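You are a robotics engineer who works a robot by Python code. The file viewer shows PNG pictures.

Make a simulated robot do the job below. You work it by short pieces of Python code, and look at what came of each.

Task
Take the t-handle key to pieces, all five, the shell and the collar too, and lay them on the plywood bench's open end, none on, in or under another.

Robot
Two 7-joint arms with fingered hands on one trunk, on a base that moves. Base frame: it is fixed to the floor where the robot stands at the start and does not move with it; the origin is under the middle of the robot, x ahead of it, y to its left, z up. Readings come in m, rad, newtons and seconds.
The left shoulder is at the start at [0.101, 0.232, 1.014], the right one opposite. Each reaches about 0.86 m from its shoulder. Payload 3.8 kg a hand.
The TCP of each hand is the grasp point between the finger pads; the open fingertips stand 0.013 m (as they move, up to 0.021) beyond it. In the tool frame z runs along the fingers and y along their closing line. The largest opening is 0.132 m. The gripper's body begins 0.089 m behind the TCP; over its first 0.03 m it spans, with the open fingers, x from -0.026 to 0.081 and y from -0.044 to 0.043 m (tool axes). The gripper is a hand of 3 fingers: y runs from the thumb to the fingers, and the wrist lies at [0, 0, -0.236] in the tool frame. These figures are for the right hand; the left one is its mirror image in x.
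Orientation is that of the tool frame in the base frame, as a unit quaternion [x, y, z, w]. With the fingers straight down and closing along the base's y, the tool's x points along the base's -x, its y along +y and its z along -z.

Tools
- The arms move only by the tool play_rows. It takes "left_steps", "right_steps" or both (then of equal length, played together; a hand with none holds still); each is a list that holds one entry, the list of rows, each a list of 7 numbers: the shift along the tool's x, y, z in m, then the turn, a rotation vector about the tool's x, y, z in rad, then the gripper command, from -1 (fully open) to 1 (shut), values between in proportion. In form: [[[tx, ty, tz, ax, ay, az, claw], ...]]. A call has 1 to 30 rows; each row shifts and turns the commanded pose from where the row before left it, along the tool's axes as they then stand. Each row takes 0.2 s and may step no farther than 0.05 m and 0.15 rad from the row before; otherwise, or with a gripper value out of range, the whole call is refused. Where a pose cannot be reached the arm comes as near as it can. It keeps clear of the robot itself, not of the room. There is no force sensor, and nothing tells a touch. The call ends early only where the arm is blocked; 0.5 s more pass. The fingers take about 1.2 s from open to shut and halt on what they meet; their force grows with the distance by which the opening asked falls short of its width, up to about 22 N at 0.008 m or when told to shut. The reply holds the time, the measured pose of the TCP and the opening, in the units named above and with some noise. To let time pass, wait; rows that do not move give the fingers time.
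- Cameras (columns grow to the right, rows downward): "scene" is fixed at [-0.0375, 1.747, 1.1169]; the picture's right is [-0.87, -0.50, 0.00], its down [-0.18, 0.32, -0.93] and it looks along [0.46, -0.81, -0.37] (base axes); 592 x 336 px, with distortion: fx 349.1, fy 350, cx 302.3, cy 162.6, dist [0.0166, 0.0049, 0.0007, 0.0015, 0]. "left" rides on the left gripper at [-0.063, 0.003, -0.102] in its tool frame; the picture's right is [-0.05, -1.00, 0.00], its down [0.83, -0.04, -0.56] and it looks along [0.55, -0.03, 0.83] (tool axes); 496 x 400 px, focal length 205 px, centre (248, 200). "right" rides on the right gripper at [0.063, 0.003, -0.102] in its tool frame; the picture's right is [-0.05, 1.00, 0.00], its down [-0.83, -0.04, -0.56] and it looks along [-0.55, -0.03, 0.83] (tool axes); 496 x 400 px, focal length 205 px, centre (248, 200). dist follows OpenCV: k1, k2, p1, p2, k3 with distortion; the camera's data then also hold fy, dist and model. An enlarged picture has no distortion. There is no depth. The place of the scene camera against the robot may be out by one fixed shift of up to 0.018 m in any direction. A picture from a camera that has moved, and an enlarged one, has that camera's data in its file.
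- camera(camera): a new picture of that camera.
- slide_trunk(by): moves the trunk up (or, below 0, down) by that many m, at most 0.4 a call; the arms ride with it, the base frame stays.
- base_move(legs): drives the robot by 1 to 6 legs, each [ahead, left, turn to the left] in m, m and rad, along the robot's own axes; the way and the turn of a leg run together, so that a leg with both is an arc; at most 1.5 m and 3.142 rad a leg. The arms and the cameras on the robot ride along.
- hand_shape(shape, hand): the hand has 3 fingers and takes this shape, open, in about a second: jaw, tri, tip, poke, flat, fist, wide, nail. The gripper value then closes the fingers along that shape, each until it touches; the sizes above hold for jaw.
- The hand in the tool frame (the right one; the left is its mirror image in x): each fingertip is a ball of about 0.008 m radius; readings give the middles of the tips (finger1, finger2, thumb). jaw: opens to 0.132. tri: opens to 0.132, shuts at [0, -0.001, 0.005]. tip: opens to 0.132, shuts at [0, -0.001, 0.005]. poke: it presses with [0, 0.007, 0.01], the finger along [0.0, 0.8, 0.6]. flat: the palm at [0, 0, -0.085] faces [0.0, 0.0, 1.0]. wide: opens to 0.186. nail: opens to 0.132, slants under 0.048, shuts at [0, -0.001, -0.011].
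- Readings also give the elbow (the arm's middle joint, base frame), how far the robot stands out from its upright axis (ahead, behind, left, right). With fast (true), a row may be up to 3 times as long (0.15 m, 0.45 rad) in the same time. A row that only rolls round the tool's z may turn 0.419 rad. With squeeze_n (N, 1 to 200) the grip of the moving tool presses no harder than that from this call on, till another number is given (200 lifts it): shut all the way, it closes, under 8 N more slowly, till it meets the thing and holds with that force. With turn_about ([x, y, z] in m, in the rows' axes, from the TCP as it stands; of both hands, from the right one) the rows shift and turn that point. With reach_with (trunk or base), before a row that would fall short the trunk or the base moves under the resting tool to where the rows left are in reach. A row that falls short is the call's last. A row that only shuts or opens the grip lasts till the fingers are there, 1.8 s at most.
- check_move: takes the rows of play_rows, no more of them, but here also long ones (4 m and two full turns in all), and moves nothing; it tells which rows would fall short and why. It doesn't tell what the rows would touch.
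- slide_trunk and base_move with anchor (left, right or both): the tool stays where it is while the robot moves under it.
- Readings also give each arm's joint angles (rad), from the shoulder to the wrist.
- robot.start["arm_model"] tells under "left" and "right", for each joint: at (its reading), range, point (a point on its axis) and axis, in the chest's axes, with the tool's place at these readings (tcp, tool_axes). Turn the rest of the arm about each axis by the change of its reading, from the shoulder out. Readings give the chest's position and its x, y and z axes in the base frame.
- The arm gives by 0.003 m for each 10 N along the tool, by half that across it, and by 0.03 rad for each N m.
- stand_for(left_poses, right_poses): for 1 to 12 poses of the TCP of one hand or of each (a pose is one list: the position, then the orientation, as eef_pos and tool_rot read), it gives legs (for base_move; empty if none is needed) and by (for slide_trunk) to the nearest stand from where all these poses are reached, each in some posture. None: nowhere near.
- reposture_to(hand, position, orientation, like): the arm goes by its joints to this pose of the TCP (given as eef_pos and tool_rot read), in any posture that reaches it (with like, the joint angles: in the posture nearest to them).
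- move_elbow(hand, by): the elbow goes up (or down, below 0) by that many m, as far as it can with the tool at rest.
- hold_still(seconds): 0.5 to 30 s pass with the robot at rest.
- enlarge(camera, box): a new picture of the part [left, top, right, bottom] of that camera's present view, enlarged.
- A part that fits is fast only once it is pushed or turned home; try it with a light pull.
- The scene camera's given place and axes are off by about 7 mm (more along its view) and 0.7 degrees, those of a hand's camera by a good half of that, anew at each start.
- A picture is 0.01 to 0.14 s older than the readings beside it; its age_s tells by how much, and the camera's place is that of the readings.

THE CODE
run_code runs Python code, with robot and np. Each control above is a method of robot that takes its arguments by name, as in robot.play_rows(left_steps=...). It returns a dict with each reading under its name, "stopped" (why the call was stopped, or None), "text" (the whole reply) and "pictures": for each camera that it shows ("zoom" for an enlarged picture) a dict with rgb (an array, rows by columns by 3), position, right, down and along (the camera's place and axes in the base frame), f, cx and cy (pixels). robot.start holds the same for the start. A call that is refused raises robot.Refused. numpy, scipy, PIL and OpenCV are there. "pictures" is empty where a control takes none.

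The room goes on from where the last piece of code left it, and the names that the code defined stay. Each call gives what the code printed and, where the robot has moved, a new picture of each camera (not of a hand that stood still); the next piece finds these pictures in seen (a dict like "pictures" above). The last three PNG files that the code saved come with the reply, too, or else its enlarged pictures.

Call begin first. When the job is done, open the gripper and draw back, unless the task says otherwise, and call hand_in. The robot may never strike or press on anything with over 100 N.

Request:
begin()

```text
The code runs in /workdir/runs/start0.
time: 0.0
left_eef_pos: [0.4863, 0.0316, 1.0505]
left_tool_rot: [-0.001, 1.0, 0.0, 0.0]
left_gripper_width: 0.1318
left_shape: jaw
left_fingertips: [[-0.0125, 0.0745, 0.0052], [0.0121, 0.0737, 0.0057], [-0.0005, -0.0748, 0.0044]]
left_joint angles: [2.485, 0.78, -1.08, 1.398, -1.206, 2.011, -0.264]
left_elbow: [0.3935, 0.28, 1.1504]
right_eef_pos: [0.3288, -0.2904, 0.9707]
right_tool_rot: [0.0, 1.0, 0.0, 0.001]
right_gripper_width: 0.132
right_shape: jaw
right_fingertips: [[0.0132, 0.0739, 0.0051], [-0.0118, 0.0736, 0.005], [-0.0001, -0.0752, 0.0043]]
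right_joint angles: [0.962, 2.215, 0.143, 2.229, -0.787, 1.604, 2.433]
right_elbow: [0.1207, -0.5029, 1.1772]
trunk travel left (down, up): [-0.3, 0.182]
robot x, y, heading: [0.0043, -0.0028, -0.004]
stands out: [0.574, 0.289, 0.353, 0.581]
chest position: [0.055, -0.0001, 1.0016]
chest axes: [[0.8433, 0.0, -0.5375], [0.0, 1.0, 0.0], [0.5375, 0.0, 0.8433]]
at 0 s; pictures: scene, right, left
```

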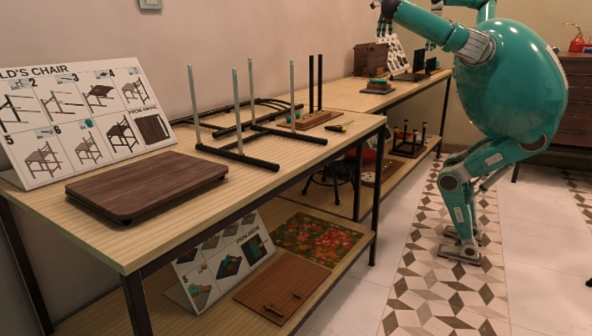

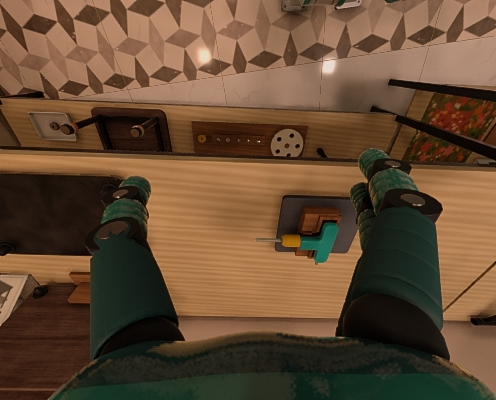

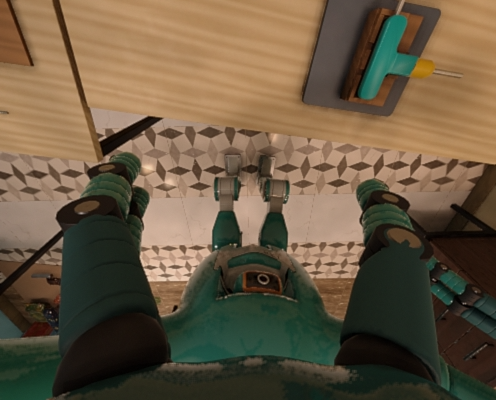

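```python
print(robot.start.keys())
for k,p in robot.start['pictures'].items():
    print(k,{a:(b if a!='rgb' else b.shape) for a,b in p.items()})
print(robot.start['arm_model'])
r=robot.enlarge(camera='right',box=[245,170,375,275])
z1=r['pictures']['zoom']
r=robot.enlarge(camera='left',box=[300,0,480,130])
z2=r['pictures']['zoom']
r=robot.enlarge(camera='scene',box=[330,20,470,120])
z3=r['pictures']['zoom']
print(r['text'])
```

```text
dict_keys(['stopped', 'text', 'time', 'left_eef_pos', 'left_tool_rot', 'left_gripper_width', 'left_shape', 'left_fingertips', 'left_joint angles', 'left_elbow', 'right_eef_pos', 'right_tool_rot', 'right_gripper_width', 'right_shape', 'right_fingertips', 'right_joint angles', 'right_elbow', 'trunk travel left (down, up)', 'robot x, y, heading', 'stands out', 'chest position', 'chest axes', 'pictures', 'arm_model'])
scene {'position': array([-0.0375,  1.747 ,  1.1169]), 'right': array([-0.8684, -0.4958,  0.    ]), 'down': array([-0.1847,  0.3236, -0.928 ]), 'along': array([ 0.4601, -0.8059, -0.3726]), 'f': 349.1, 'cx': 302.3, 'cy': 162.6, 'fy': 350.0, 'dist': array([0.0166, 0.0049, 0.0007, 0.0015, 0.    ]), 'model': 'radial', 'age_s': 0.02, 'rgb': (336, 592, 3)}
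right {'position': array([ 0.2666, -0.2856,  1.0724]), 'right': array([5.160e-02, 9.987e-01, 9.000e-04]), 'down': array([ 0.8309, -0.0434,  0.5548]), 'along': array([ 0.554 , -0.0278, -0.832 ]), 'f': 205.1, 'cx': 248.0, 'cy': 200.0, 'age_s': 0.022, 'rgb': (400, 496, 3)}
left {'position': array([0.5508, 0.0342, 1.1543]), 'right': array([ 0.0537, -0.9986,  0.0017]), 'down': array([-0.8307, -0.0437,  0.5551]), 'along': array([-0.5541, -0.0312, -0.8318]), 'f': 205.1, 'cx': 248.0, 'cy': 200.0, 'age_s': 0.029, 'rgb': (400, 496, 3)}
{'left': {'at': [2.48605, 0.78051, -1.08053, 1.39714, -1.20637, 2.00992, -0.2632], 'range': [[-1.15192, 2.96706], [-0.40143, 2.56563], [-2.56563, 2.56563], [0.03491, 2.51327], [-2.86234, 2.86234], [-2.00713, 2.00713], [-3.00197, 3.00197]], 'point': [[0.02, 0.1739, 0.0], [0.0324, 0.2321, 0.0349], [0.0847, 0.2547, 0.1131], [0.203, 0.2801, 0.3059], [0.2166, 0.2084, 0.3739], [0.2107, 0.0317, 0.4723], [0.2402, 0.0317, 0.4259]], 'axis': [[0.0, -0.9553, -0.2955], [-0.7927, -0.1802, 0.5824], [-0.5406, -0.2339, -0.8081], [0.832, -0.291, -0.4723], [0.0294, 0.8734, -0.4862], [0.8142, 0.2613, 0.5185], [-0.5374, 0.0008, 0.8434]], 'slides': [False, False, False, False, False, False, False], 'tcp': [0.3377, 0.0315, 0.273], 'tool_axes': [[-0.8433, -0.0012, -0.5374], [-0.0006, 1.0, -0.0013], [0.5374, -0.0008, -0.8434]]}, 'right': {'at': [0.96133, 2.2143, 0.14259, 2.22896, -0.78645, 1.60378, 2.43351], 'range': [[-1.15192, 2.96706], [-0.40143, 2.56563], [-2.56563, 2.56563], [0.03491, 2.51327], [-2.86234, 2.86234], [-2.00713, 2.00713], [-3.00197, 3.00197]], 'point': [[0.02, -0.1739, 0.0], [0.0367, -0.2403, 0.0083], [0.01, -0.3218, 0.0531], [-0.0388, -0.5029, 0.1821], [0.0135, -0.4447, 0.2439], [0.1209, -0.2911, 0.3203], [0.1504, -0.2911, 0.2739]], 'axis': [[0.0, -0.9553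, 0.2955], [-0.5724, -0.2423, -0.7834], [-0.2761, -0.8426, 0.4624], [-0.8456, 0.4416, 0.2999], [0.5303, 0.7592, 0.3773], [-0.6405, 0.6504, -0.4083], [0.5376, 0.0001, -0.8432]], 'slides': [False, False, False, False, False, False, False], 'tcp': [0.2479, -0.2911, 0.121], 'tool_axes': [[-0.8432, -0.0001, -0.5376], [-0.0001, 1.0, 0.0], [0.5376, 0.0001, -0.8432]]}}
3.36 times; it has an f, cx and cy of its own
at 0 s; pictures: 002_zoom.png, 003_zoom.png, 004_zoom.png
```

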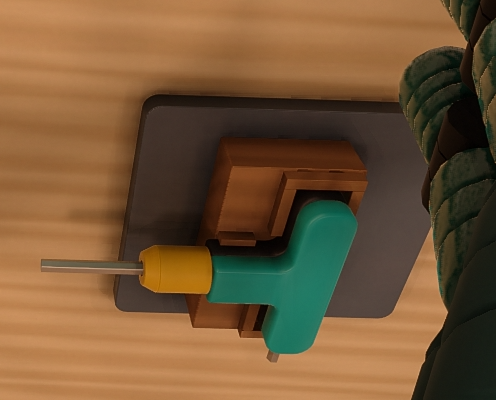

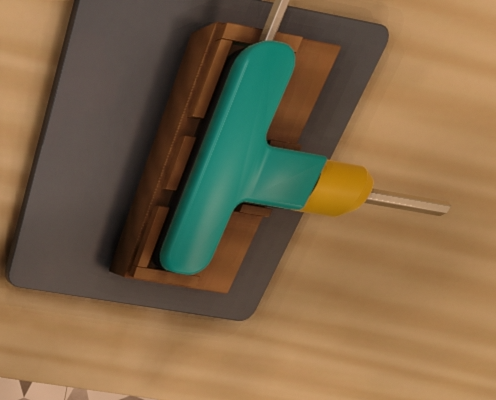

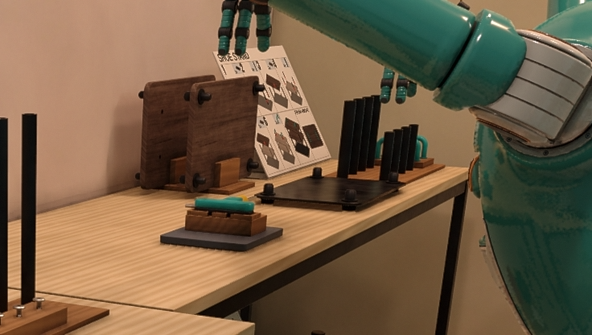

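```python
import numpy as np, cv2
from scipy.spatial.transform import Rotation as Rot
from PIL import Image, ImageDraw
np.set_printoptions(precision=4,suppress=True)
def ray(p,u,v):
    x=(u-p['cx'])/p['f']; y=(v-p['cy'])/p.get('fy',p['f'])
    if 'dist' in p and p.get('dist') is not None:
        K=np.array([[p['f'],0,p['cx']],[0,p.get('fy',p['f']),p['cy']],[0,0,1]])
        x,y=cv2.undistortPoints(np.array([[[u,v]]],float),K,np.array(p['dist']))[0,0]
    d=np.array(p['along'])+x*np.array(p['right'])+y*np.array(p['down'])
    return np.array(p['position']),d/np.linalg.norm(d)
def tri(*obs):
    A=np.zeros((3,3));b=np.zeros(3);rs=[]
    for p,u,v in obs:
        o,d=ray(p,u,v);M=np.eye(3)-np.outer(d,d);A+=M;b+=M@o;rs.append((o,M))
    X=np.linalg.solve(A,b)
    return X,[round(float(np.linalg.norm(M@(X-o))),4) for o,M in rs]
def onz(p,u,v,z):
    o,d=ray(p,u,v);return o+d*(z-o[2])/d[2]
def proj(p,X):
    d=np.array(X)-p['position'];z=d@p['along']
    return np.array([p['cx']+p['f']*(d@p['right'])/z,p['cy']+p.get('fy',p['f'])*(d@p['down'])/z])
print('long tip',tri((z1,41,265),(z2,450,210)))
print('collar end',tri((z1,141,268),(z2,370,198)))
print('mat corner',tri((z1,146,97),(z2,249,319)))
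print('block corner',tri((z1,229,167),(z2,227,292)))
print(tri((z1,146,97),(z2,249,319),(z3,282,228)))
S=robot.start['pictures']
for uv in [(0,148),(250,156),(496,165),(180,316),(335,319),(440,315),(496,263)]:
    print(uv,onz(S['right'],*uv,0.74))
```

```text
long tip (array([ 0.5492, -0.2881,  0.7918]), [0.0048, 0.0048])
collar end (array([ 0.5517, -0.2389,  0.7944]), [0.0053, 0.0053])
mat corner (array([ 0.4803, -0.2329,  0.7477]), [0.0048, 0.0048])
block corner (array([ 0.5012, -0.1951,  0.7768]), [0.0025, 0.0025])
(array([ 0.4817, -0.2295,  0.7628]), [0.0131, 0.0044, 0.0113])
(0, 148) [ 0.3625 -0.7036  0.74  ]
(250, 156) [ 0.3981 -0.2887  0.74  ]
(496, 165) [0.437  0.1408 0.74  ]
(180, 316) [ 0.912  -0.5314  0.74  ]
(335, 319) [ 0.9565 -0.0439  0.74  ]
(440, 315) [0.9493 0.2786 0.74  ]
(496, 263) [0.7052 0.3014 0.74  ]
at 0 s; pictures: none, as the robot has not moved
```

```python
last=dict(robot.start)
cmd={}
grip={'left':-1.0,'right':-1.0}
def upd(r):
    global last
    last.update({k:v for k,v in r.items() if k!='pictures'})
    return r
def meas(h):
    return np.array(last[h+'_eef_pos']),Rot.from_quat(last[h+'_tool_rot'])
def sync(h=None):
    for k in ([h] if h else ['left','right']): cmd[k]=meas(k)
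sync()
def mkrows(h,pos=None,R=None,g=None,step=0.03,astep=0.12,n=None,start=None):
    p0,R0=start if start else cmd[h]
    p1=p0 if pos is None else np.array(pos,float)
    R1=R0 if R is None else R
    g=grip[h] if g is None else g
    rv=(R0.inv()*R1).as_rotvec()
    if n is None: n=max(1,int(np.ceil(np.linalg.norm(p1-p0)/step-1e-6)),int(np.ceil(np.linalg.norm(rv)/astep-1e-6)))
    rows=[];Rc=R0
    for i in range(n):
        t=Rc.inv().apply((p1-p0)/n)
        rows.append([float(x) for x in (*t,*(rv/n),g)])
        Rc=Rc*Rot.from_rotvec(rv/n)
    return rows,(p1,R1)
def show(h):
    p,R=meas(h);pc,Rc=cmd[h]
    print(h,'t',last['time'],'pos',p,'err mm',np.round((p-pc)*1000,1),'rot err',np.round((R*Rc.inv()).as_rotvec(),3),'w',last[h+'_gripper_width'])
def go(h,pos=None,R=None,g=None,step=0.03,astep=0.12,n=None,quiet=False,**kw):
    rows,end=mkrows(h,pos,R,g,step,astep,n)
    if g is not None: grip[h]=g
    for i in range(0,len(rows),30):
        r=upd(robot.play_rows(**{h+'_steps':[rows[i:i+30]]},**kw))
        if r['stopped']:
            print('STOPPED',r['stopped']);cmd[h]=end;show(h);sync(h);return r
    cmd[h]=end
    if not quiet: show(h)
    return r
def chk(h,pos=None,R=None,start=None):
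    rows,end=mkrows(h,pos,R,None,0.1,0.3)
    r=robot.check_move(**{h+'_steps':[rows]})
    print(r['text'])
def cam(c):
    r=robot.camera(camera=c);return r['pictures'][c]
def zoom(c,box):
    r=robot.enlarge(camera=c,box=[int(round(b)) for b in box]);return r['pictures']['zoom']
def save(p,name):
    Image.fromarray(p['rgb'] if isinstance(p,dict) else p).save(name)
DOWN=Rot.from_quat([0,1,0,0])
def Rz(a): return Rot.from_rotvec([0,0,np.radians(a)])
def Ry(a): return Rot.from_rotvec([0,np.radians(a),0])
def Rx(a): return Rot.from_rotvec([np.radians(a),0,0])
chk('right',[0.45,-0.35,1.15],Ry(0)*DOWN)
r=go('right',[0.45,-0.35,1.12],DOWN)
print(r['text'])
```

```text
every row is in reach
right fingertips at the last pose, as now bent (base frame): [[0.439, -0.277, 1.145], [0.463, -0.277, 1.145], [0.451, -0.426, 1.146]]
right t 1.9 pos [ 0.4512 -0.3485  1.1199] err mm [ 1.2  1.5 -0.1] rot err [0.002 0.    0.002] w 0.132
time: 1.9
left_eef_pos: [0.4863, 0.0315, 1.0504]
left_tool_rot: [-0.001, 1.0, 0.0, 0.0]
left_gripper_width: 0.1318
left_shape: jaw
left_fingertips: [[-0.0125, 0.0745, 0.0052], [0.0121, 0.0737, 0.0057], [-0.0005, -0.0748, 0.0044]]
left_joint angles: [2.487, 0.78, -1.08, 1.396, -1.206, 2.011, -0.264]
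left_elbow: [0.3915, 0.2809, 1.1492]
right_eef_pos: [0.4512, -0.3485, 1.1199]
right_tool_rot: [-0.001, 1.0, 0.001, 0.0]
right_gripper_width: 0.132
right_shape: jaw
right_fingertips: [[0.0132, 0.0739, 0.0051], [-0.0118, 0.0736, 0.005], [-0.0001, -0.0752, 0.0043]]
right_joint angles: [0.354, 2.539, 0.501, 1.269, -0.71, 1.888, 1.876]
right_elbow: [0.1833, -0.4134, 1.2407]
right joints allow a turn about the tool's z of: [1.047, -4.887]
trunk travel left (down, up): [-0.3, 0.182]
robot x, y, heading: [0.0043, -0.0028, -0.004]
stands out: [0.574, 0.289, 0.353, 0.491]
chest position: [0.0551, -0.0002, 1.0013]
chest axes: [[0.843, 0.0, -0.5378], [0.0, 1.0, 0.0001], [0.5378, -0.0001, 0.843]]
at 2 s; pictures: scene, right
```

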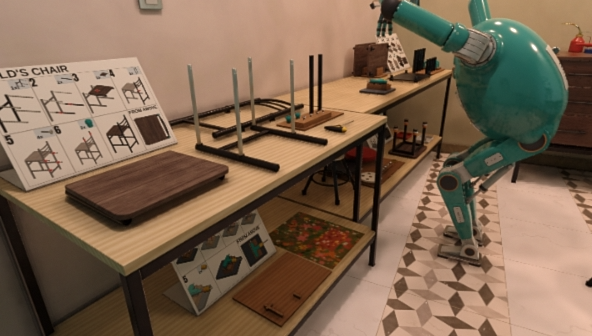

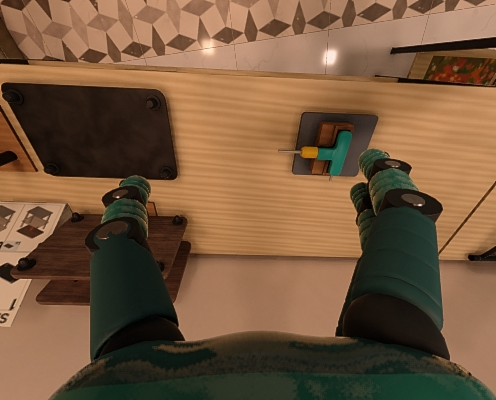

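```python
pA=seen['right']
zA=zoom('right',[270,100,390,196])
r=go('right',[0.50,-0.2,0.95],DOWN)
pB=cam('right');save(pB,'a.png')
c=proj(pB,[0.55,-0.2,0.79]);print(c)
zB=zoom('right',[c[0]-95,c[1]-80,c[0]+95,c[1]+73]);save(zB,'b.png');save(zA,'c.png')
```

```text
right t 4.0 pos [ 0.502  -0.2013  0.9478] err mm [ 2.  -1.3 -2.2] rot err [-0.002 -0.002  0.   ] w 0.132
[249.8274 161.4134]
at 4 s; pictures: scene, right, a.png, b.png, c.png
```

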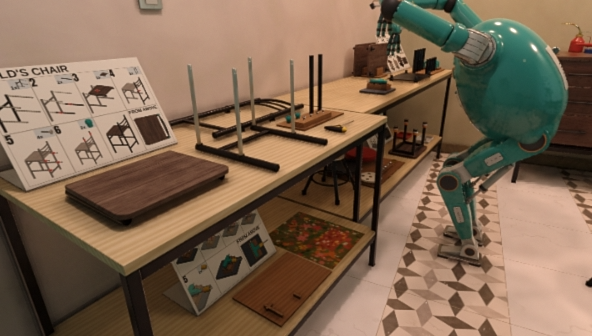

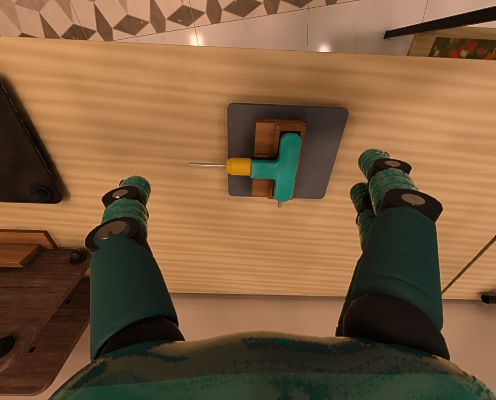

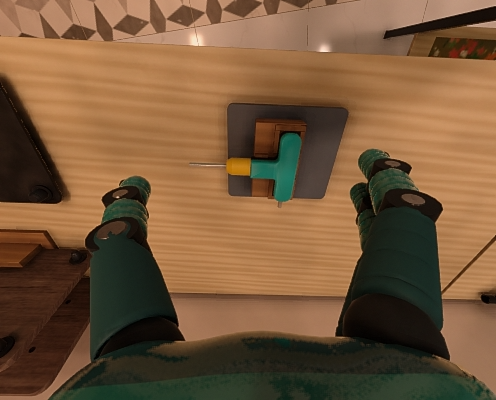

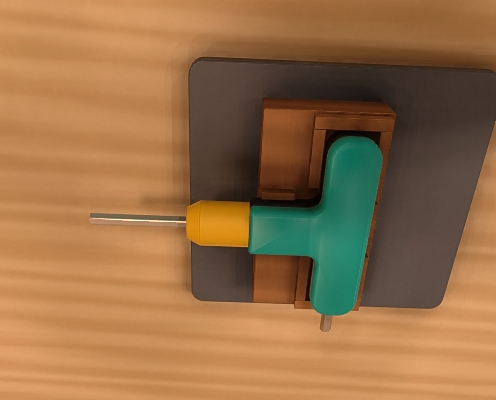

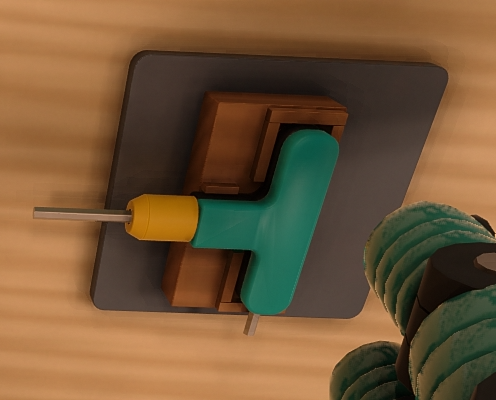

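```python
def zat(c,X,half=0.06,p=None):
    p=p or cam(c)
    u=proj(p,X);d=(np.array(X)-p['position'])@p['along']
    H,W=p['rgb'].shape[:2]
    w=max(half/d*p['f'],W/12);hh=w*H/W
    u0=np.clip(u[0],w,W-w);v0=np.clip(u[1],hh,H-hh)
    return zoom(c,[u0-w,v0-hh,u0+w,v0+hh])
KC=np.array([0.555,-0.2,0.79])
chk('right',[0.55,-0.31,0.87],Rz(90)*DOWN)
go('right',[0.55,-0.31,0.93],Rz(90)*DOWN)
r=go('right',[0.55,-0.31,0.86],Rz(90)*DOWN)
print(r['right_joint angles'],r['right_elbow'])
pC=cam('right')
zC=zat('right',KC,0.085)
zC2=zat('right',[0.553,-0.23,0.79],0.03)
```

```text
every row is in reach
right fingertips at the last pose, as now bent (base frame): [[0.476, -0.323, 0.864], [0.476, -0.299, 0.864], [0.625, -0.311, 0.865]]
right t 7.3 pos [ 0.5487 -0.3113  0.9288] err mm [-1.3 -1.3 -1.2] rot err [0.001 0.004 0.003] w 0.132
right t 8.3 pos [ 0.5479 -0.3111  0.8596] err mm [-2.1 -1.1 -0.4] rot err [0.    0.006 0.   ] w 0.132
[-0.609, 2.424, 1.192, 1.47, -1.136, 1.438, 0.555] [0.284, -0.4447, 1.1234]
at 8 s; pictures: scene, right, 018_zoom.png, 020_zoom.png
```

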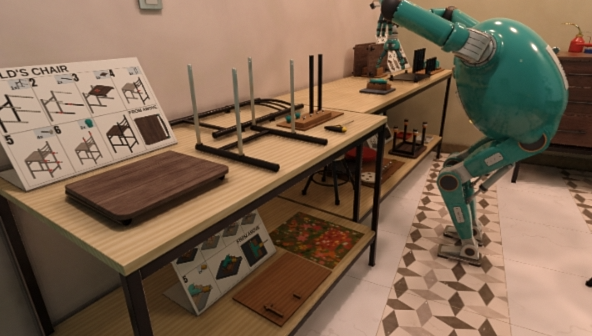

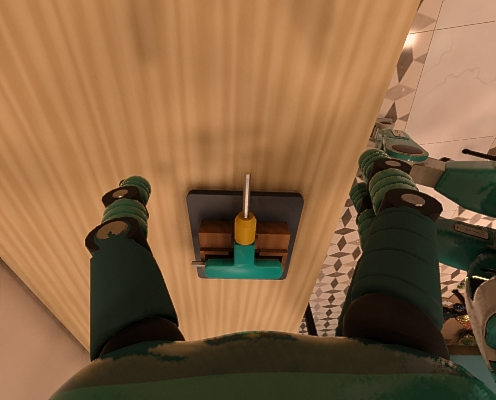

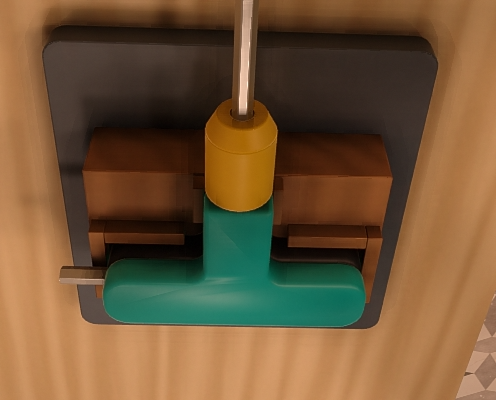

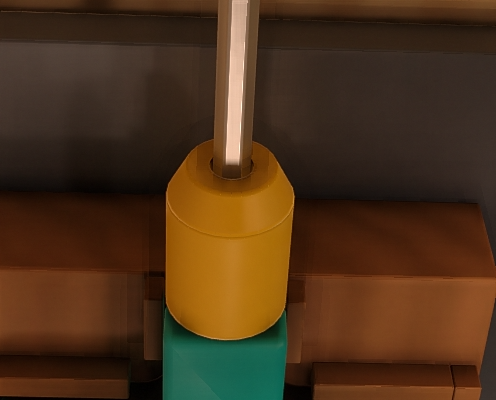

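```python
z=zoom('scene',[150,195,300,325])
print('long tip',tri((zA,33,213),(zB,90,218),(pC,247,173)))
print('short tip',tri((zA,249,333),(zB,326,329),(zC,61,275)))
print('collar front ctr',tri((zA,130,215),(zB,188,221),(zC,243,116)))
print('mat corner near -y',tri((zA,136,54),(zB,194,61),(zC,433,44)))
print('mat corner far -y',tri((zA,93,306),(zB,193,298),(zC,48,42)))
print('block corner near -y top',tri((zA,216,111),(zB,264,110),(zC,391,176)))
print('block corner far -y top',tri((zA,171,304),(zB,253,303),(zC,84,170)))
```

```text
long tip (array([ 0.552 , -0.285 ,  0.7848]), [0.0008, 0.0007, 0.0006])
short tip (array([ 0.6313, -0.1569,  0.7838]), [0.0011, 0.0014, 0.0011])
collar front ctr (array([ 0.5559, -0.2331,  0.7851]), [0.0011, 0.0011, 0.0007])
mat corner near -y (array([ 0.4844, -0.2265,  0.7382]), [0.001, 0.0016, 0.0012])
mat corner far -y (array([ 0.6275, -0.2409,  0.7475]), [0.0011, 0.0015, 0.0014])
block corner near -y top (array([ 0.5048, -0.1913,  0.7729]), [0.0025, 0.0018, 0.002])
block corner far -y top (array([ 0.6164, -0.2008,  0.7729]), [0.0013, 0.002, 0.0012])
at 8 s; pictures: 022_zoom.png
```

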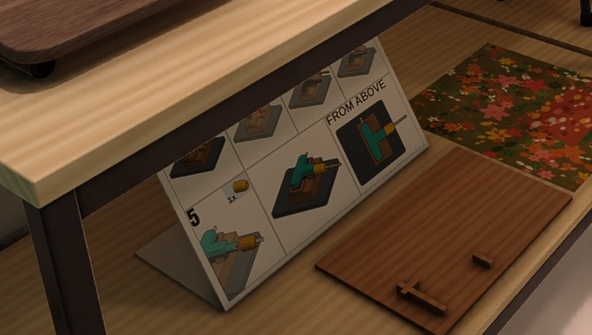

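```python
z=zoom('scene',[170,235,270,315]);
im=Image.fromarray(z['rgb']);im.resize((im.width*2,im.height*2),Image.LANCZOS).save('a.png')
z=zoom('scene',[185,200,285,270]);
im=Image.fromarray(z['rgb']);im.resize((im.width*2,im.height*2),Image.LANCZOS).save('b.png')
```

```text
at 8 s; pictures: a.png, b.png
```

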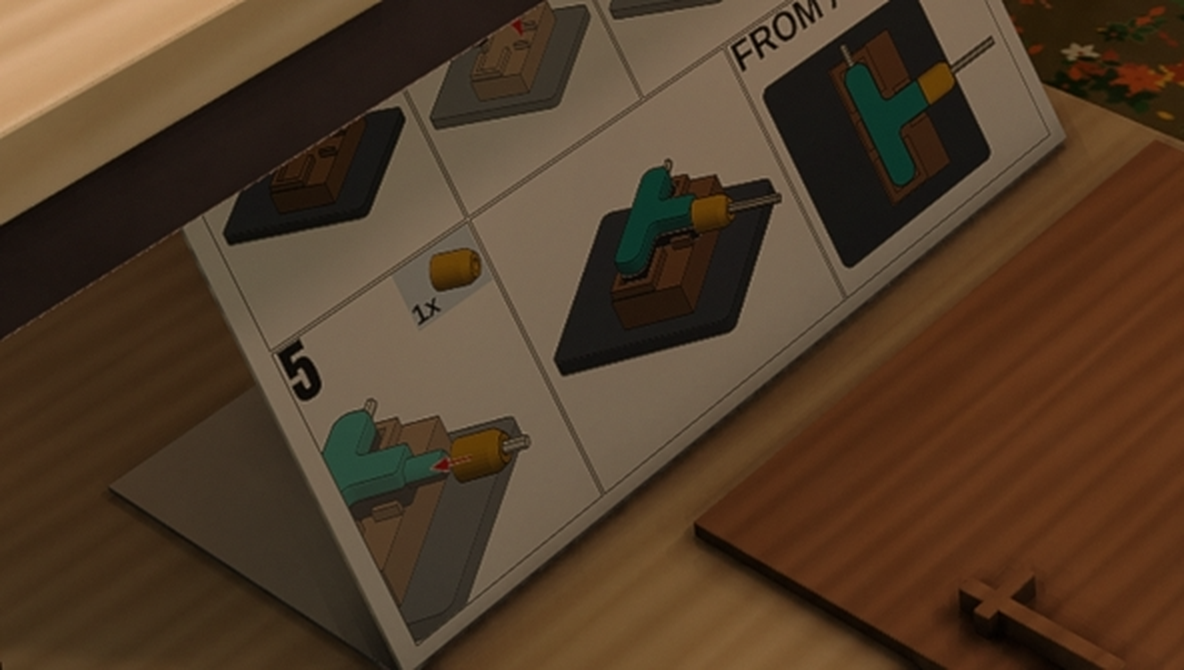

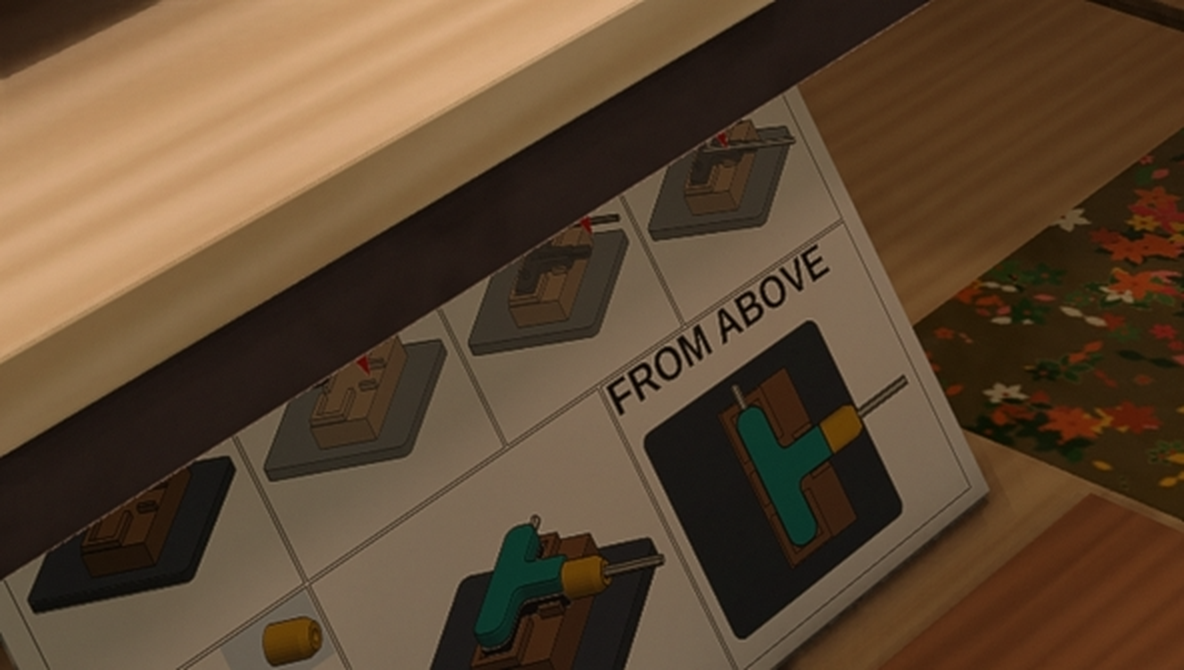

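```python
sc=seen['scene'] if 'scene' in seen else S['scene']
for uv in [(387,117),(125,266),(0,190),(452,70)]:
    print(uv,onz(S['scene'],*uv,0.74))
print('leg foot',onz(S['scene'],372,265,0))
for zz in (0.15,0.2,0.25):
  print(zz,[onz(S['scene'],*uv,zz) for uv in [(207,315),(275,252),(376,232)]])
def look_R(h,campos,target,up=(0,0,1)):
    # tool orientation whose camera looks at target, picture 'down' as near as possible to -up... 
    p=S[h];R0=Rot.from_quat(robot.start[h+'_tool_rot'])
    C=np.stack([p['right'],p['down'],p['along']],1)
    Ct=R0.inv().as_matrix()@C
    a=np.array(target)-np.array(campos);a/=np.linalg.norm(a)
    d=-np.array(up,float);d-=a*(d@a);d/=np.linalg.norm(d)
    rr=np.cross(d,a)
    R=Rot.from_matrix(np.stack([rr,d,a],1)@np.linalg.inv(Ct))
    off=R0.inv().apply(p['position']-np.array(robot.start[h+'_eef_pos']))
    return np.array(campos)-R.apply(off),R
```

```text
(387, 117) [0.3724 0.2984 0.74  ]
(125, 266) [0.4562 1.4782 0.74  ]
(0, 190) [0.9726 1.4443 0.74  ]
(452, 70) [ 0.3701 -1.4932  0.74  ]
leg foot [0.3681 0.3402 0.    ]
0.15 [array([0.7318, 1.0846, 0.15  ]), array([0.7257, 0.6606, 0.15  ]), array([0.3811, 0.2757, 0.15  ])]
0.2 [array([0.6921, 1.1188, 0.2   ]), array([0.6862, 0.7168, 0.2   ]), array([0.3595, 0.3517, 0.2   ])]
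0.25 [array([0.6523, 1.1531, 0.25  ]), array([0.6467, 0.7729, 0.25  ]), array([0.3378, 0.4278, 0.25  ])]
at 8 s; pictures: none, as the robot has not moved
```

```python
RL=Rz(28)*Ry(-75)*DOWN
P1=np.array([0.33,0.40,1.0]);R1=Rz(20)*Ry(-30)*DOWN
P2=np.array([0.26,0.66,0.85]);P3=np.array([0.26,0.68,0.60])
rows=[];st=cmd['left']
for P,R in [(P1,R1),(P2,RL),(P3,RL)]:
    rr,st=mkrows('left',P,R,None,0.1,0.3,start=st);rows+=rr;print(len(rr))
print(robot.check_move(left_steps=[rows])['text'])
```

```text
5
4
3
left hand would fall short: row 6, 7, 8, 9, 10, 11, 12 (row 6: joint 2, 4 at its end (1 is at the shoulder); short by 0.054 m and 0.157 rad; another posture of the arm reaches the last pose; with reach_with the robot looks for a place from which the rows are in reach)
left fingertips at the last pose, as now bent (base frame): [[0.233, 0.749, 0.61], [0.227, 0.746, 0.586], [0.299, 0.615, 0.598]]
at 8 s; pictures: scene
```

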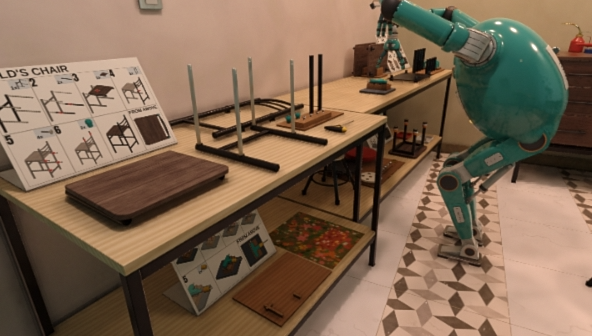

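```python
def chkpath(h,wps):
    rows=[];st=cmd[h];ns=[]
    for P,R in wps:
        rr,st=mkrows(h,P,R,None,0.1,0.3,start=st);rows+=rr;ns.append(len(rr))
    print(ns,robot.check_move(**{h+'_steps':[rows]})['text'].split('\n')[0])
RL=Rz(28)*Ry(-65)*DOWN
chkpath('left',[([0.36,0.36,1.0],Rz(20)*DOWN),([0.22,0.62,0.85],Rz(40)*DOWN),([0.24,0.70,0.60],RL)])
chkpath('left',[([0.36,0.36,1.0],Rz(0)*DOWN),([0.22,0.62,0.85],Rz(0)*DOWN),([0.20,0.70,0.60],Rz(28)*Ry(-20)*DOWN),([0.24,0.70,0.60],RL)])
chkpath('left',[([0.36,0.36,1.0],Rz(0)*DOWN),([0.22,0.72,0.85],Rz(30)*DOWN),([0.24,0.80,0.60],RL)])
```

```text
[4, 4, 4] left hand would fall short: row 8, 9, 10, 11, 12 (row 8: joint 2 at its end (1 is at the shoulder); short by 0.08 m and 0.07 rad; another posture of the arm reaches the last pose; with reach_with the robot looks for a place from which the rows are in reach)
[4, 4, 3, 3] left hand would fall short: row 8, 9, 10, 11, 12, 13, 14 (row 8: joint 2 at its end (1 is at the shoulder); short by 0.08 m and 0.0 rad; another posture of the arm reaches the last pose; with reach_with the robot looks for a place from which the rows are in reach)
[4, 5, 4] left hand would fall short: row 12, 13 (row 12: joint 2, 7 at its end (1 is at the shoulder); short by 0.019 m and 0.087 rad; another posture of the arm reaches the last pose; with reach_with the robot looks for a place from which the rows are in reach)
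at 8 s; pictures: scene
```

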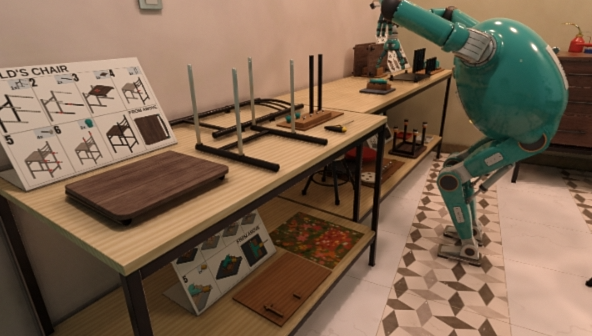

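```python
RL=Rz(25)*Ry(-45)*DOWN
wps=[([0.34,0.36,1.05],Rz(0)*DOWN),([0.2,0.74,0.87],Rz(25)*DOWN),([0.22,0.80,0.62],RL)]
chkpath('left',wps)
```

```text
[4, 5, 3] left hand would fall short: row 4, 5, 6, 7, 8, 9, 10, 11, 12 (row 4: joint 1, 6 at its end (1 is at the shoulder); short by 0.045 m and 0.0 rad; another posture of the arm reaches the last pose; with reach_with the robot looks for a place from which the rows are in reach)
at 8 s; pictures: scene
```

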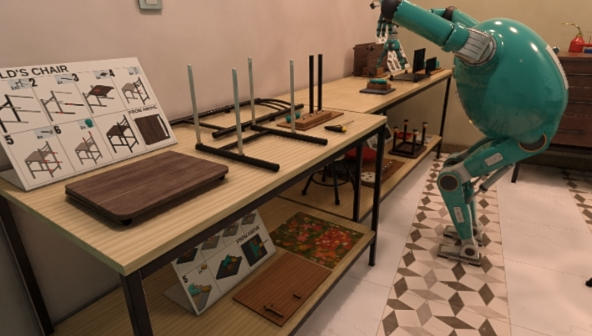

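```python
def chkpath(h,wps):
    rows=[];st=cmd[h];ns=[]
    for P,R in wps:
        rr,st=mkrows(h,P,R,None,0.1,0.3,start=st);rows+=rr;ns.append(len(rr))
    t=robot.check_move(**{h+'_steps':[rows]})['text'].split('\n')[0]
    print(ns,t)
    return t.startswith('every row')
wps=[([0.36,0.30,0.97],Rz(0)*DOWN),([0.22,0.72,0.85],Rz(25)*DOWN),([0.22,0.80,0.62],RL)]
if chkpath('left',wps):
    for P,R in wps:
        r=go('left',P,R,step=0.04)
        if r['stopped']:break
    print(r['left_elbow'],r['left_joint angles'])
```

```text
[4, 5, 3] left hand would fall short: row 12 (row 12: joint 2, 3 at its end (1 is at the shoulder); short by 0.041 m and 0.14 rad; another posture of the arm reaches the last pose; with reach_with the robot looks for a place from which the rows are in reach)
at 8 s; pictures: scene
```

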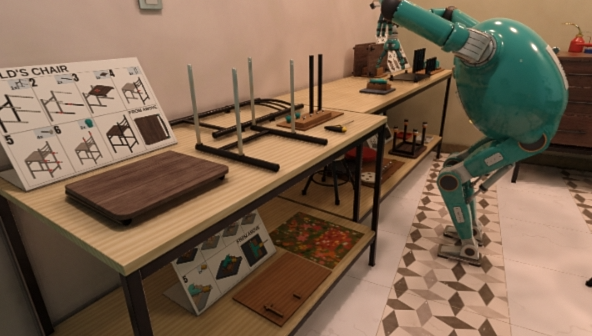

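```python
ok=False
for P,R in [([0.26,0.80,0.64],Rz(25)*Ry(-60)*DOWN),([0.26,0.82,0.66],Rz(35)*Ry(-55)*DOWN),([0.24,0.84,0.68],Rz(30)*Ry(-50)*DOWN),([0.24,0.84,0.72],Rz(30)*Ry(-50)*DOWN)]:
    wps=[([0.36,0.36,1.0],Rz(0)*DOWN),([0.22,0.74,0.87],Rz(30)*DOWN),(P,R)]
    if chkpath('left',wps): ok=True;break
if ok:
    for P,R in wps:
        r=go('left',P,R,step=0.04)
        if r['stopped']:break
    print(r['left_elbow'],r['left_joint angles'])
```

```text
[4, 5, 4] left hand would fall short: row 13 (row 13: joint 2, 7 at its end (1 is at the shoulder); short by 0.052 m and 0.244 rad; another posture of the arm reaches the last pose; with reach_with the robot looks for a place from which the rows are in reach)
[4, 5, 4] left hand would fall short: row 13 (row 13: joint 2, 3 at its end (1 is at the shoulder); short by 0.025 m and 0.105 rad; another posture of the arm reaches the last pose; with reach_with the robot looks for a place from which the rows are in reach)
[4, 5, 3] left hand would fall short: row 12 (row 12: joint 2, 3 at its end (1 is at the shoulder); short by 0.012 m and 0.052 rad; another posture of the arm reaches the last pose; with reach_with the robot looks for a place from which the rows are in reach)
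[4, 5, 3] every row is in reach
left t 10.7 pos [0.3596 0.3577 0.9988] err mm [-0.4 -2.3 -1.2] rot err [-0.002  0.     0.   ] w 0.1318
left t 13.4 pos [0.2199 0.7394 0.8689] err mm [-0.1 -0.6 -1.1] rot err [-0.005  0.003  0.   ] w 0.1318
left t 15.4 pos [0.2396 0.8406 0.719 ] err mm [-0.4  0.6 -1. ] rot err [-0.005  0.003  0.002] w 0.1318
[-0.0373, 0.5252, 1.0236] [2.297, 2.56, -2.489, 1.264, -0.124, 0.379, -2.937]
at 15 s; pictures: scene, left
```

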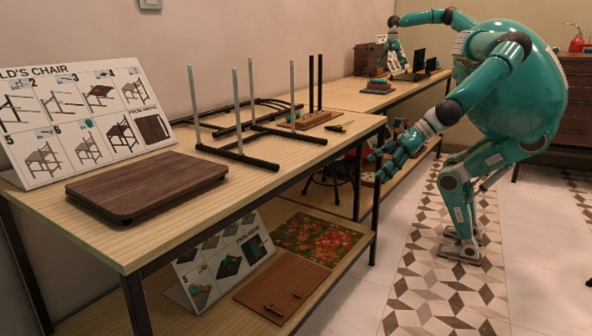

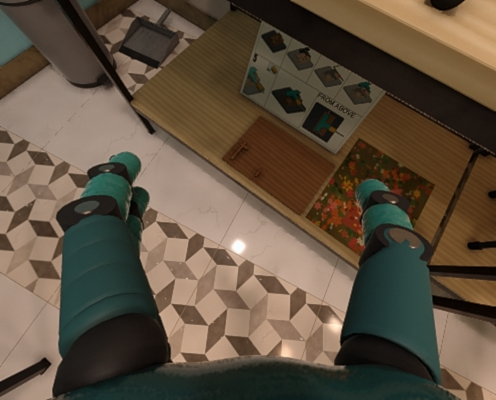

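```python
def big(z,name,k=2):
    im=Image.fromarray(z['rgb']);im.resize((im.width*k,im.height*k),Image.LANCZOS).save(name)
big(zoom('left',[235,15,395,160]),'a.png')
big(zoom('left',[250,15,335,85]),'b.png')
big(zoom('left',[303,45,388,115]),'c.png')
```

```text
at 15 s; pictures: a.png, b.png, c.png
```

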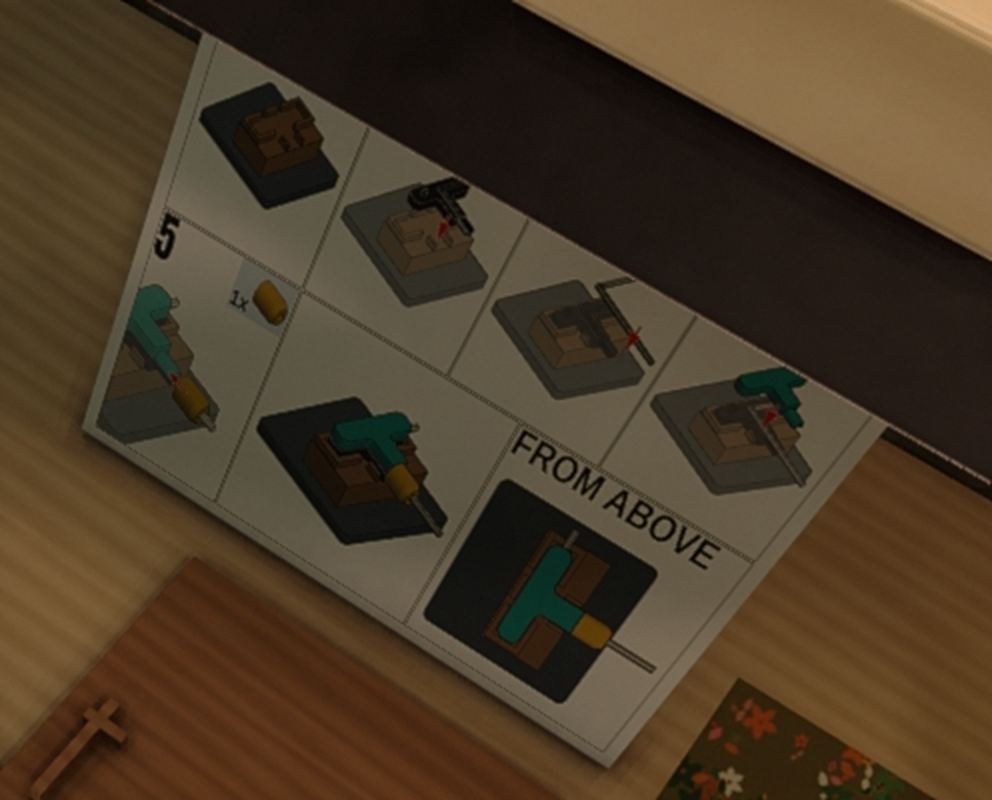

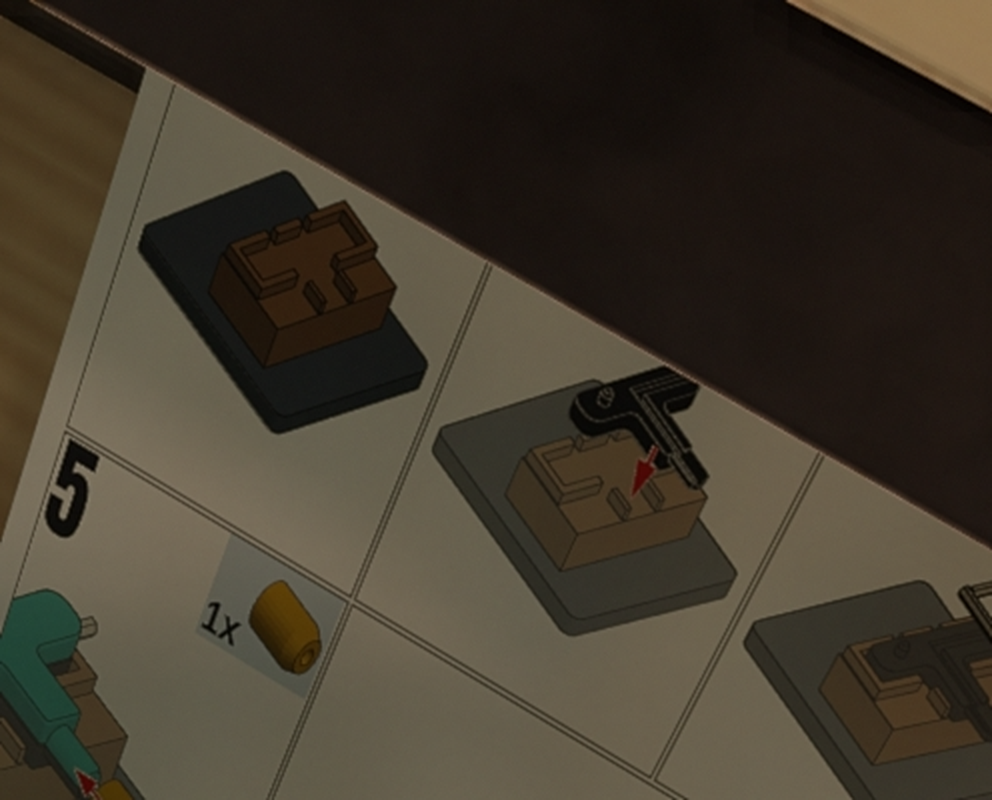

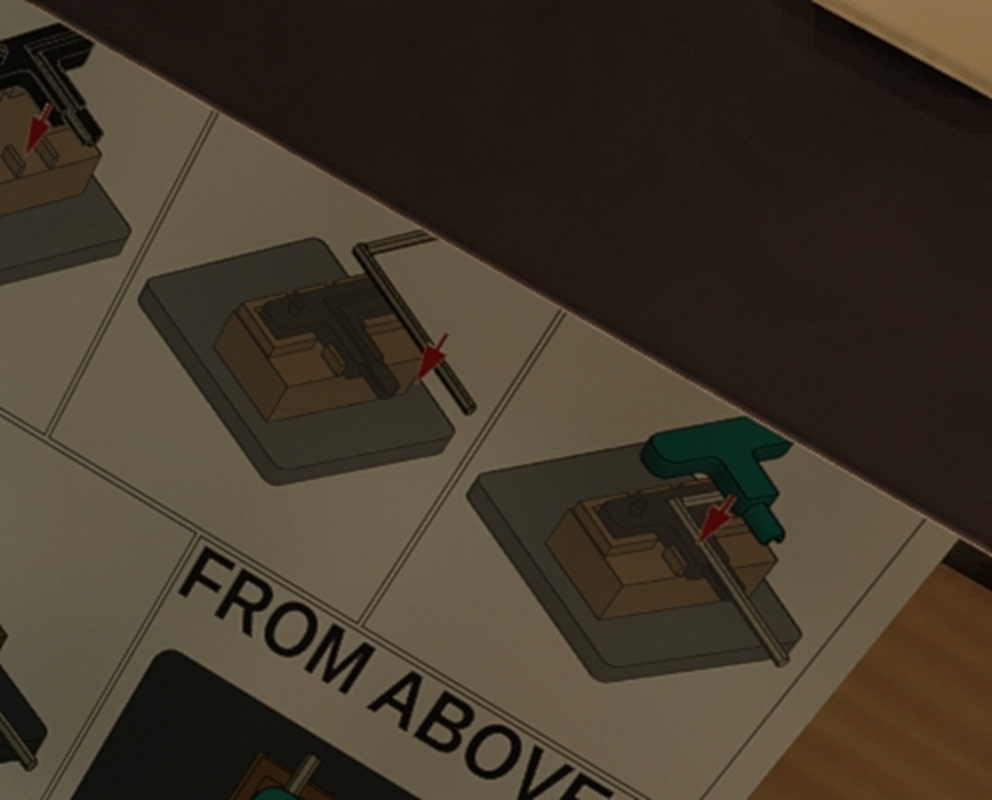

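```python
wps=[([0.22,0.74,0.87],Rz(30)*DOWN),([0.36,0.36,1.0],Rz(0)*DOWN),([0.48,0.10,0.98],DOWN)]
if chkpath('left',wps):
    for P,R in wps:
        r=go('left',P,R,step=0.04)
        if r['stopped']:break
    print(r['left_elbow'],r['left_joint angles'])
```

```text
[3, 5, 3] every row is in reach
left t 17.5 pos [0.2189 0.7405 0.8697] err mm [-1.1  0.5 -0.3] rot err [0.001 0.004 0.005] w 0.1318
left t 20.6 pos [0.3587 0.3588 1.0017] err mm [-1.3 -1.2  1.7] rot err [0.    0.    0.002] w 0.1318
left t 22.7 pos [0.4554 0.1555 0.9833] err mm [-24.6  55.5   3.3] rot err [-0.004 -0.002  0.008] w 0.1318
[0.2881, 0.3978, 1.1729] [-0.414, 2.562, 1.485, 1.686, -0.993, 1.677, -0.51]
at 23 s; pictures: scene, left
```

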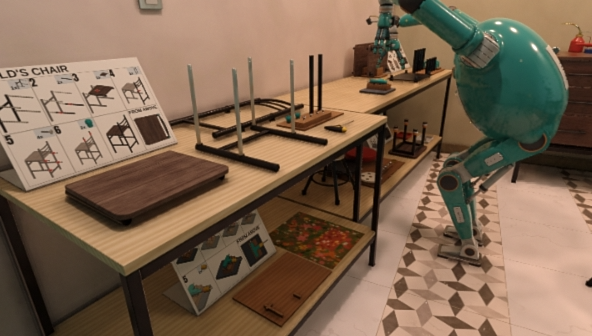

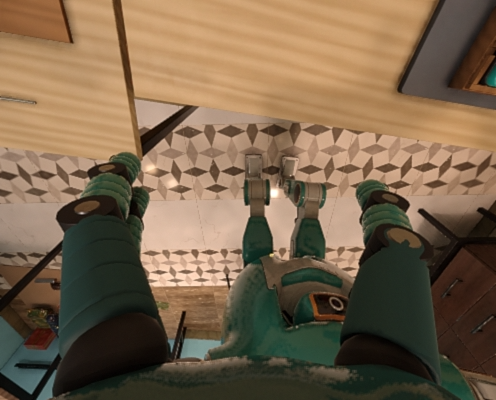

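```python
print(r['text'])
def go(h,pos=None,R=None,g=None,step=0.03,astep=0.12,n=None,quiet=False,**kw):
    rows,end=mkrows(h,pos,R,g,step,astep,n)
    if g is not None: grip[h]=g
    for i in range(0,len(rows),30):
        r=upd(robot.play_rows(**{h+'_steps':[rows[i:i+30]]},**kw))
        head=r['text'].split('time:')[0].strip()
        if head: print('MSG:',head)
        if r['stopped'] or 'short' in r['text']:
            print('STOPPED',r['stopped'],[l for l in r['text'].split('\n') if 'short' in l]);cmd[h]=end;show(h);sync(h);r['stopped']=r['stopped'] or 'short';return r
    cmd[h]=end
    if not quiet: show(h)
    return r
sync('left')
```

```text
time: 22.7
left_eef_pos: [0.4554, 0.1555, 0.9833]
left_tool_rot: [-0.004, 1.0, -0.002, 0.001]
left_gripper_width: 0.1318
left_shape: jaw
left_fingertips: [[-0.0125, 0.0745, 0.0052], [0.0121, 0.0737, 0.0057], [-0.0005, -0.0748, 0.0044]]
left_joint angles: [-0.414, 2.562, 1.485, 1.686, -0.993, 1.677, -0.51]
left_elbow: [0.2881, 0.3978, 1.1729]
left hand out of reach, approached as far as the arm can: row 7 (row 7: joint 2 at its end (1 is at the shoulder); short by 0.026 m and 0.017 rad)
right_eef_pos: [0.5476, -0.311, 0.8598]
right_tool_rot: [0.707, -0.707, -0.002, 0.002]
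right_gripper_width: 0.132
right_shape: jaw
right_fingertips: [[0.0132, 0.0739, 0.0051], [-0.0118, 0.0736, 0.005], [-0.0001, -0.0752, 0.0043]]
right_joint angles: [-0.609, 2.423, 1.192, 1.471, -1.136, 1.438, 0.555]
right_elbow: [0.283, -0.4461, 1.1238]
left joints allow a turn about the tool's z of: [2.443, -3.491]
trunk travel left (down, up): [-0.3, 0.182]
robot x, y, heading: [0.0043, -0.0028, -0.004]
stands out: [0.634, 0.289, 0.472, 0.524]
chest position: [0.0544, 0.0007, 1.0021]
chest axes: [[0.8436, 0.0001, -0.5369], [0.0, 1.0, 0.0], [0.5369, 0.0, 0.8436]]
at 23 s; pictures: none, as the robot has not moved
```

```python
KC=np.array([0.56,-0.195,0.78])
views={}
def view(name,P,R,half=0.085,X=None):
    r=go('right',P,R)
    robot.hold_still(seconds=0.5)
    z=zat('right',KC if X is None else X,half);views[name]=z;big(z,name+'.png');return r
go('right',[0.56,-0.31,0.90],Rz(90)*DOWN)
if chkpath('right',[([0.62,-0.2,0.90],Rz(175)*DOWN)]):
    r=view('v180',[0.62,-0.2,0.87],Rz(175)*DOWN)
    print(r['right_joint angles'])
r=view('v90',[0.555,-0.25,0.87],Rz(85)*DOWN)
r=view('v0',[0.50,-0.19,0.87],Rz(-5)*DOWN)
```

```text
right t 23.6 pos [ 0.5572 -0.31    0.8985] err mm [-2.8  0.  -1.5] rot err [0.    0.006 0.   ] w 0.132
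[5] right hand would fall short: row 2, 3, 4, 5 (row 2: joint 2 at its end (1 is at the shoulder); short by 0.007 m and 0.07 rad; another posture of the arm reaches the last pose; with reach_with the robot looks for a place from which the rows are in reach)
right t 24.6 pos [ 0.5544 -0.2493  0.8697] err mm [-0.6  0.7 -0.3] rot err [0.    0.006 0.001] w 0.132
right t 28.3 pos [ 0.4984 -0.1931  0.8697] err mm [-1.6 -3.1 -0.3] rot err [0.    0.    0.001] w 0.132
at 29 s; pictures: scene, right, v90.png, v0.png
```

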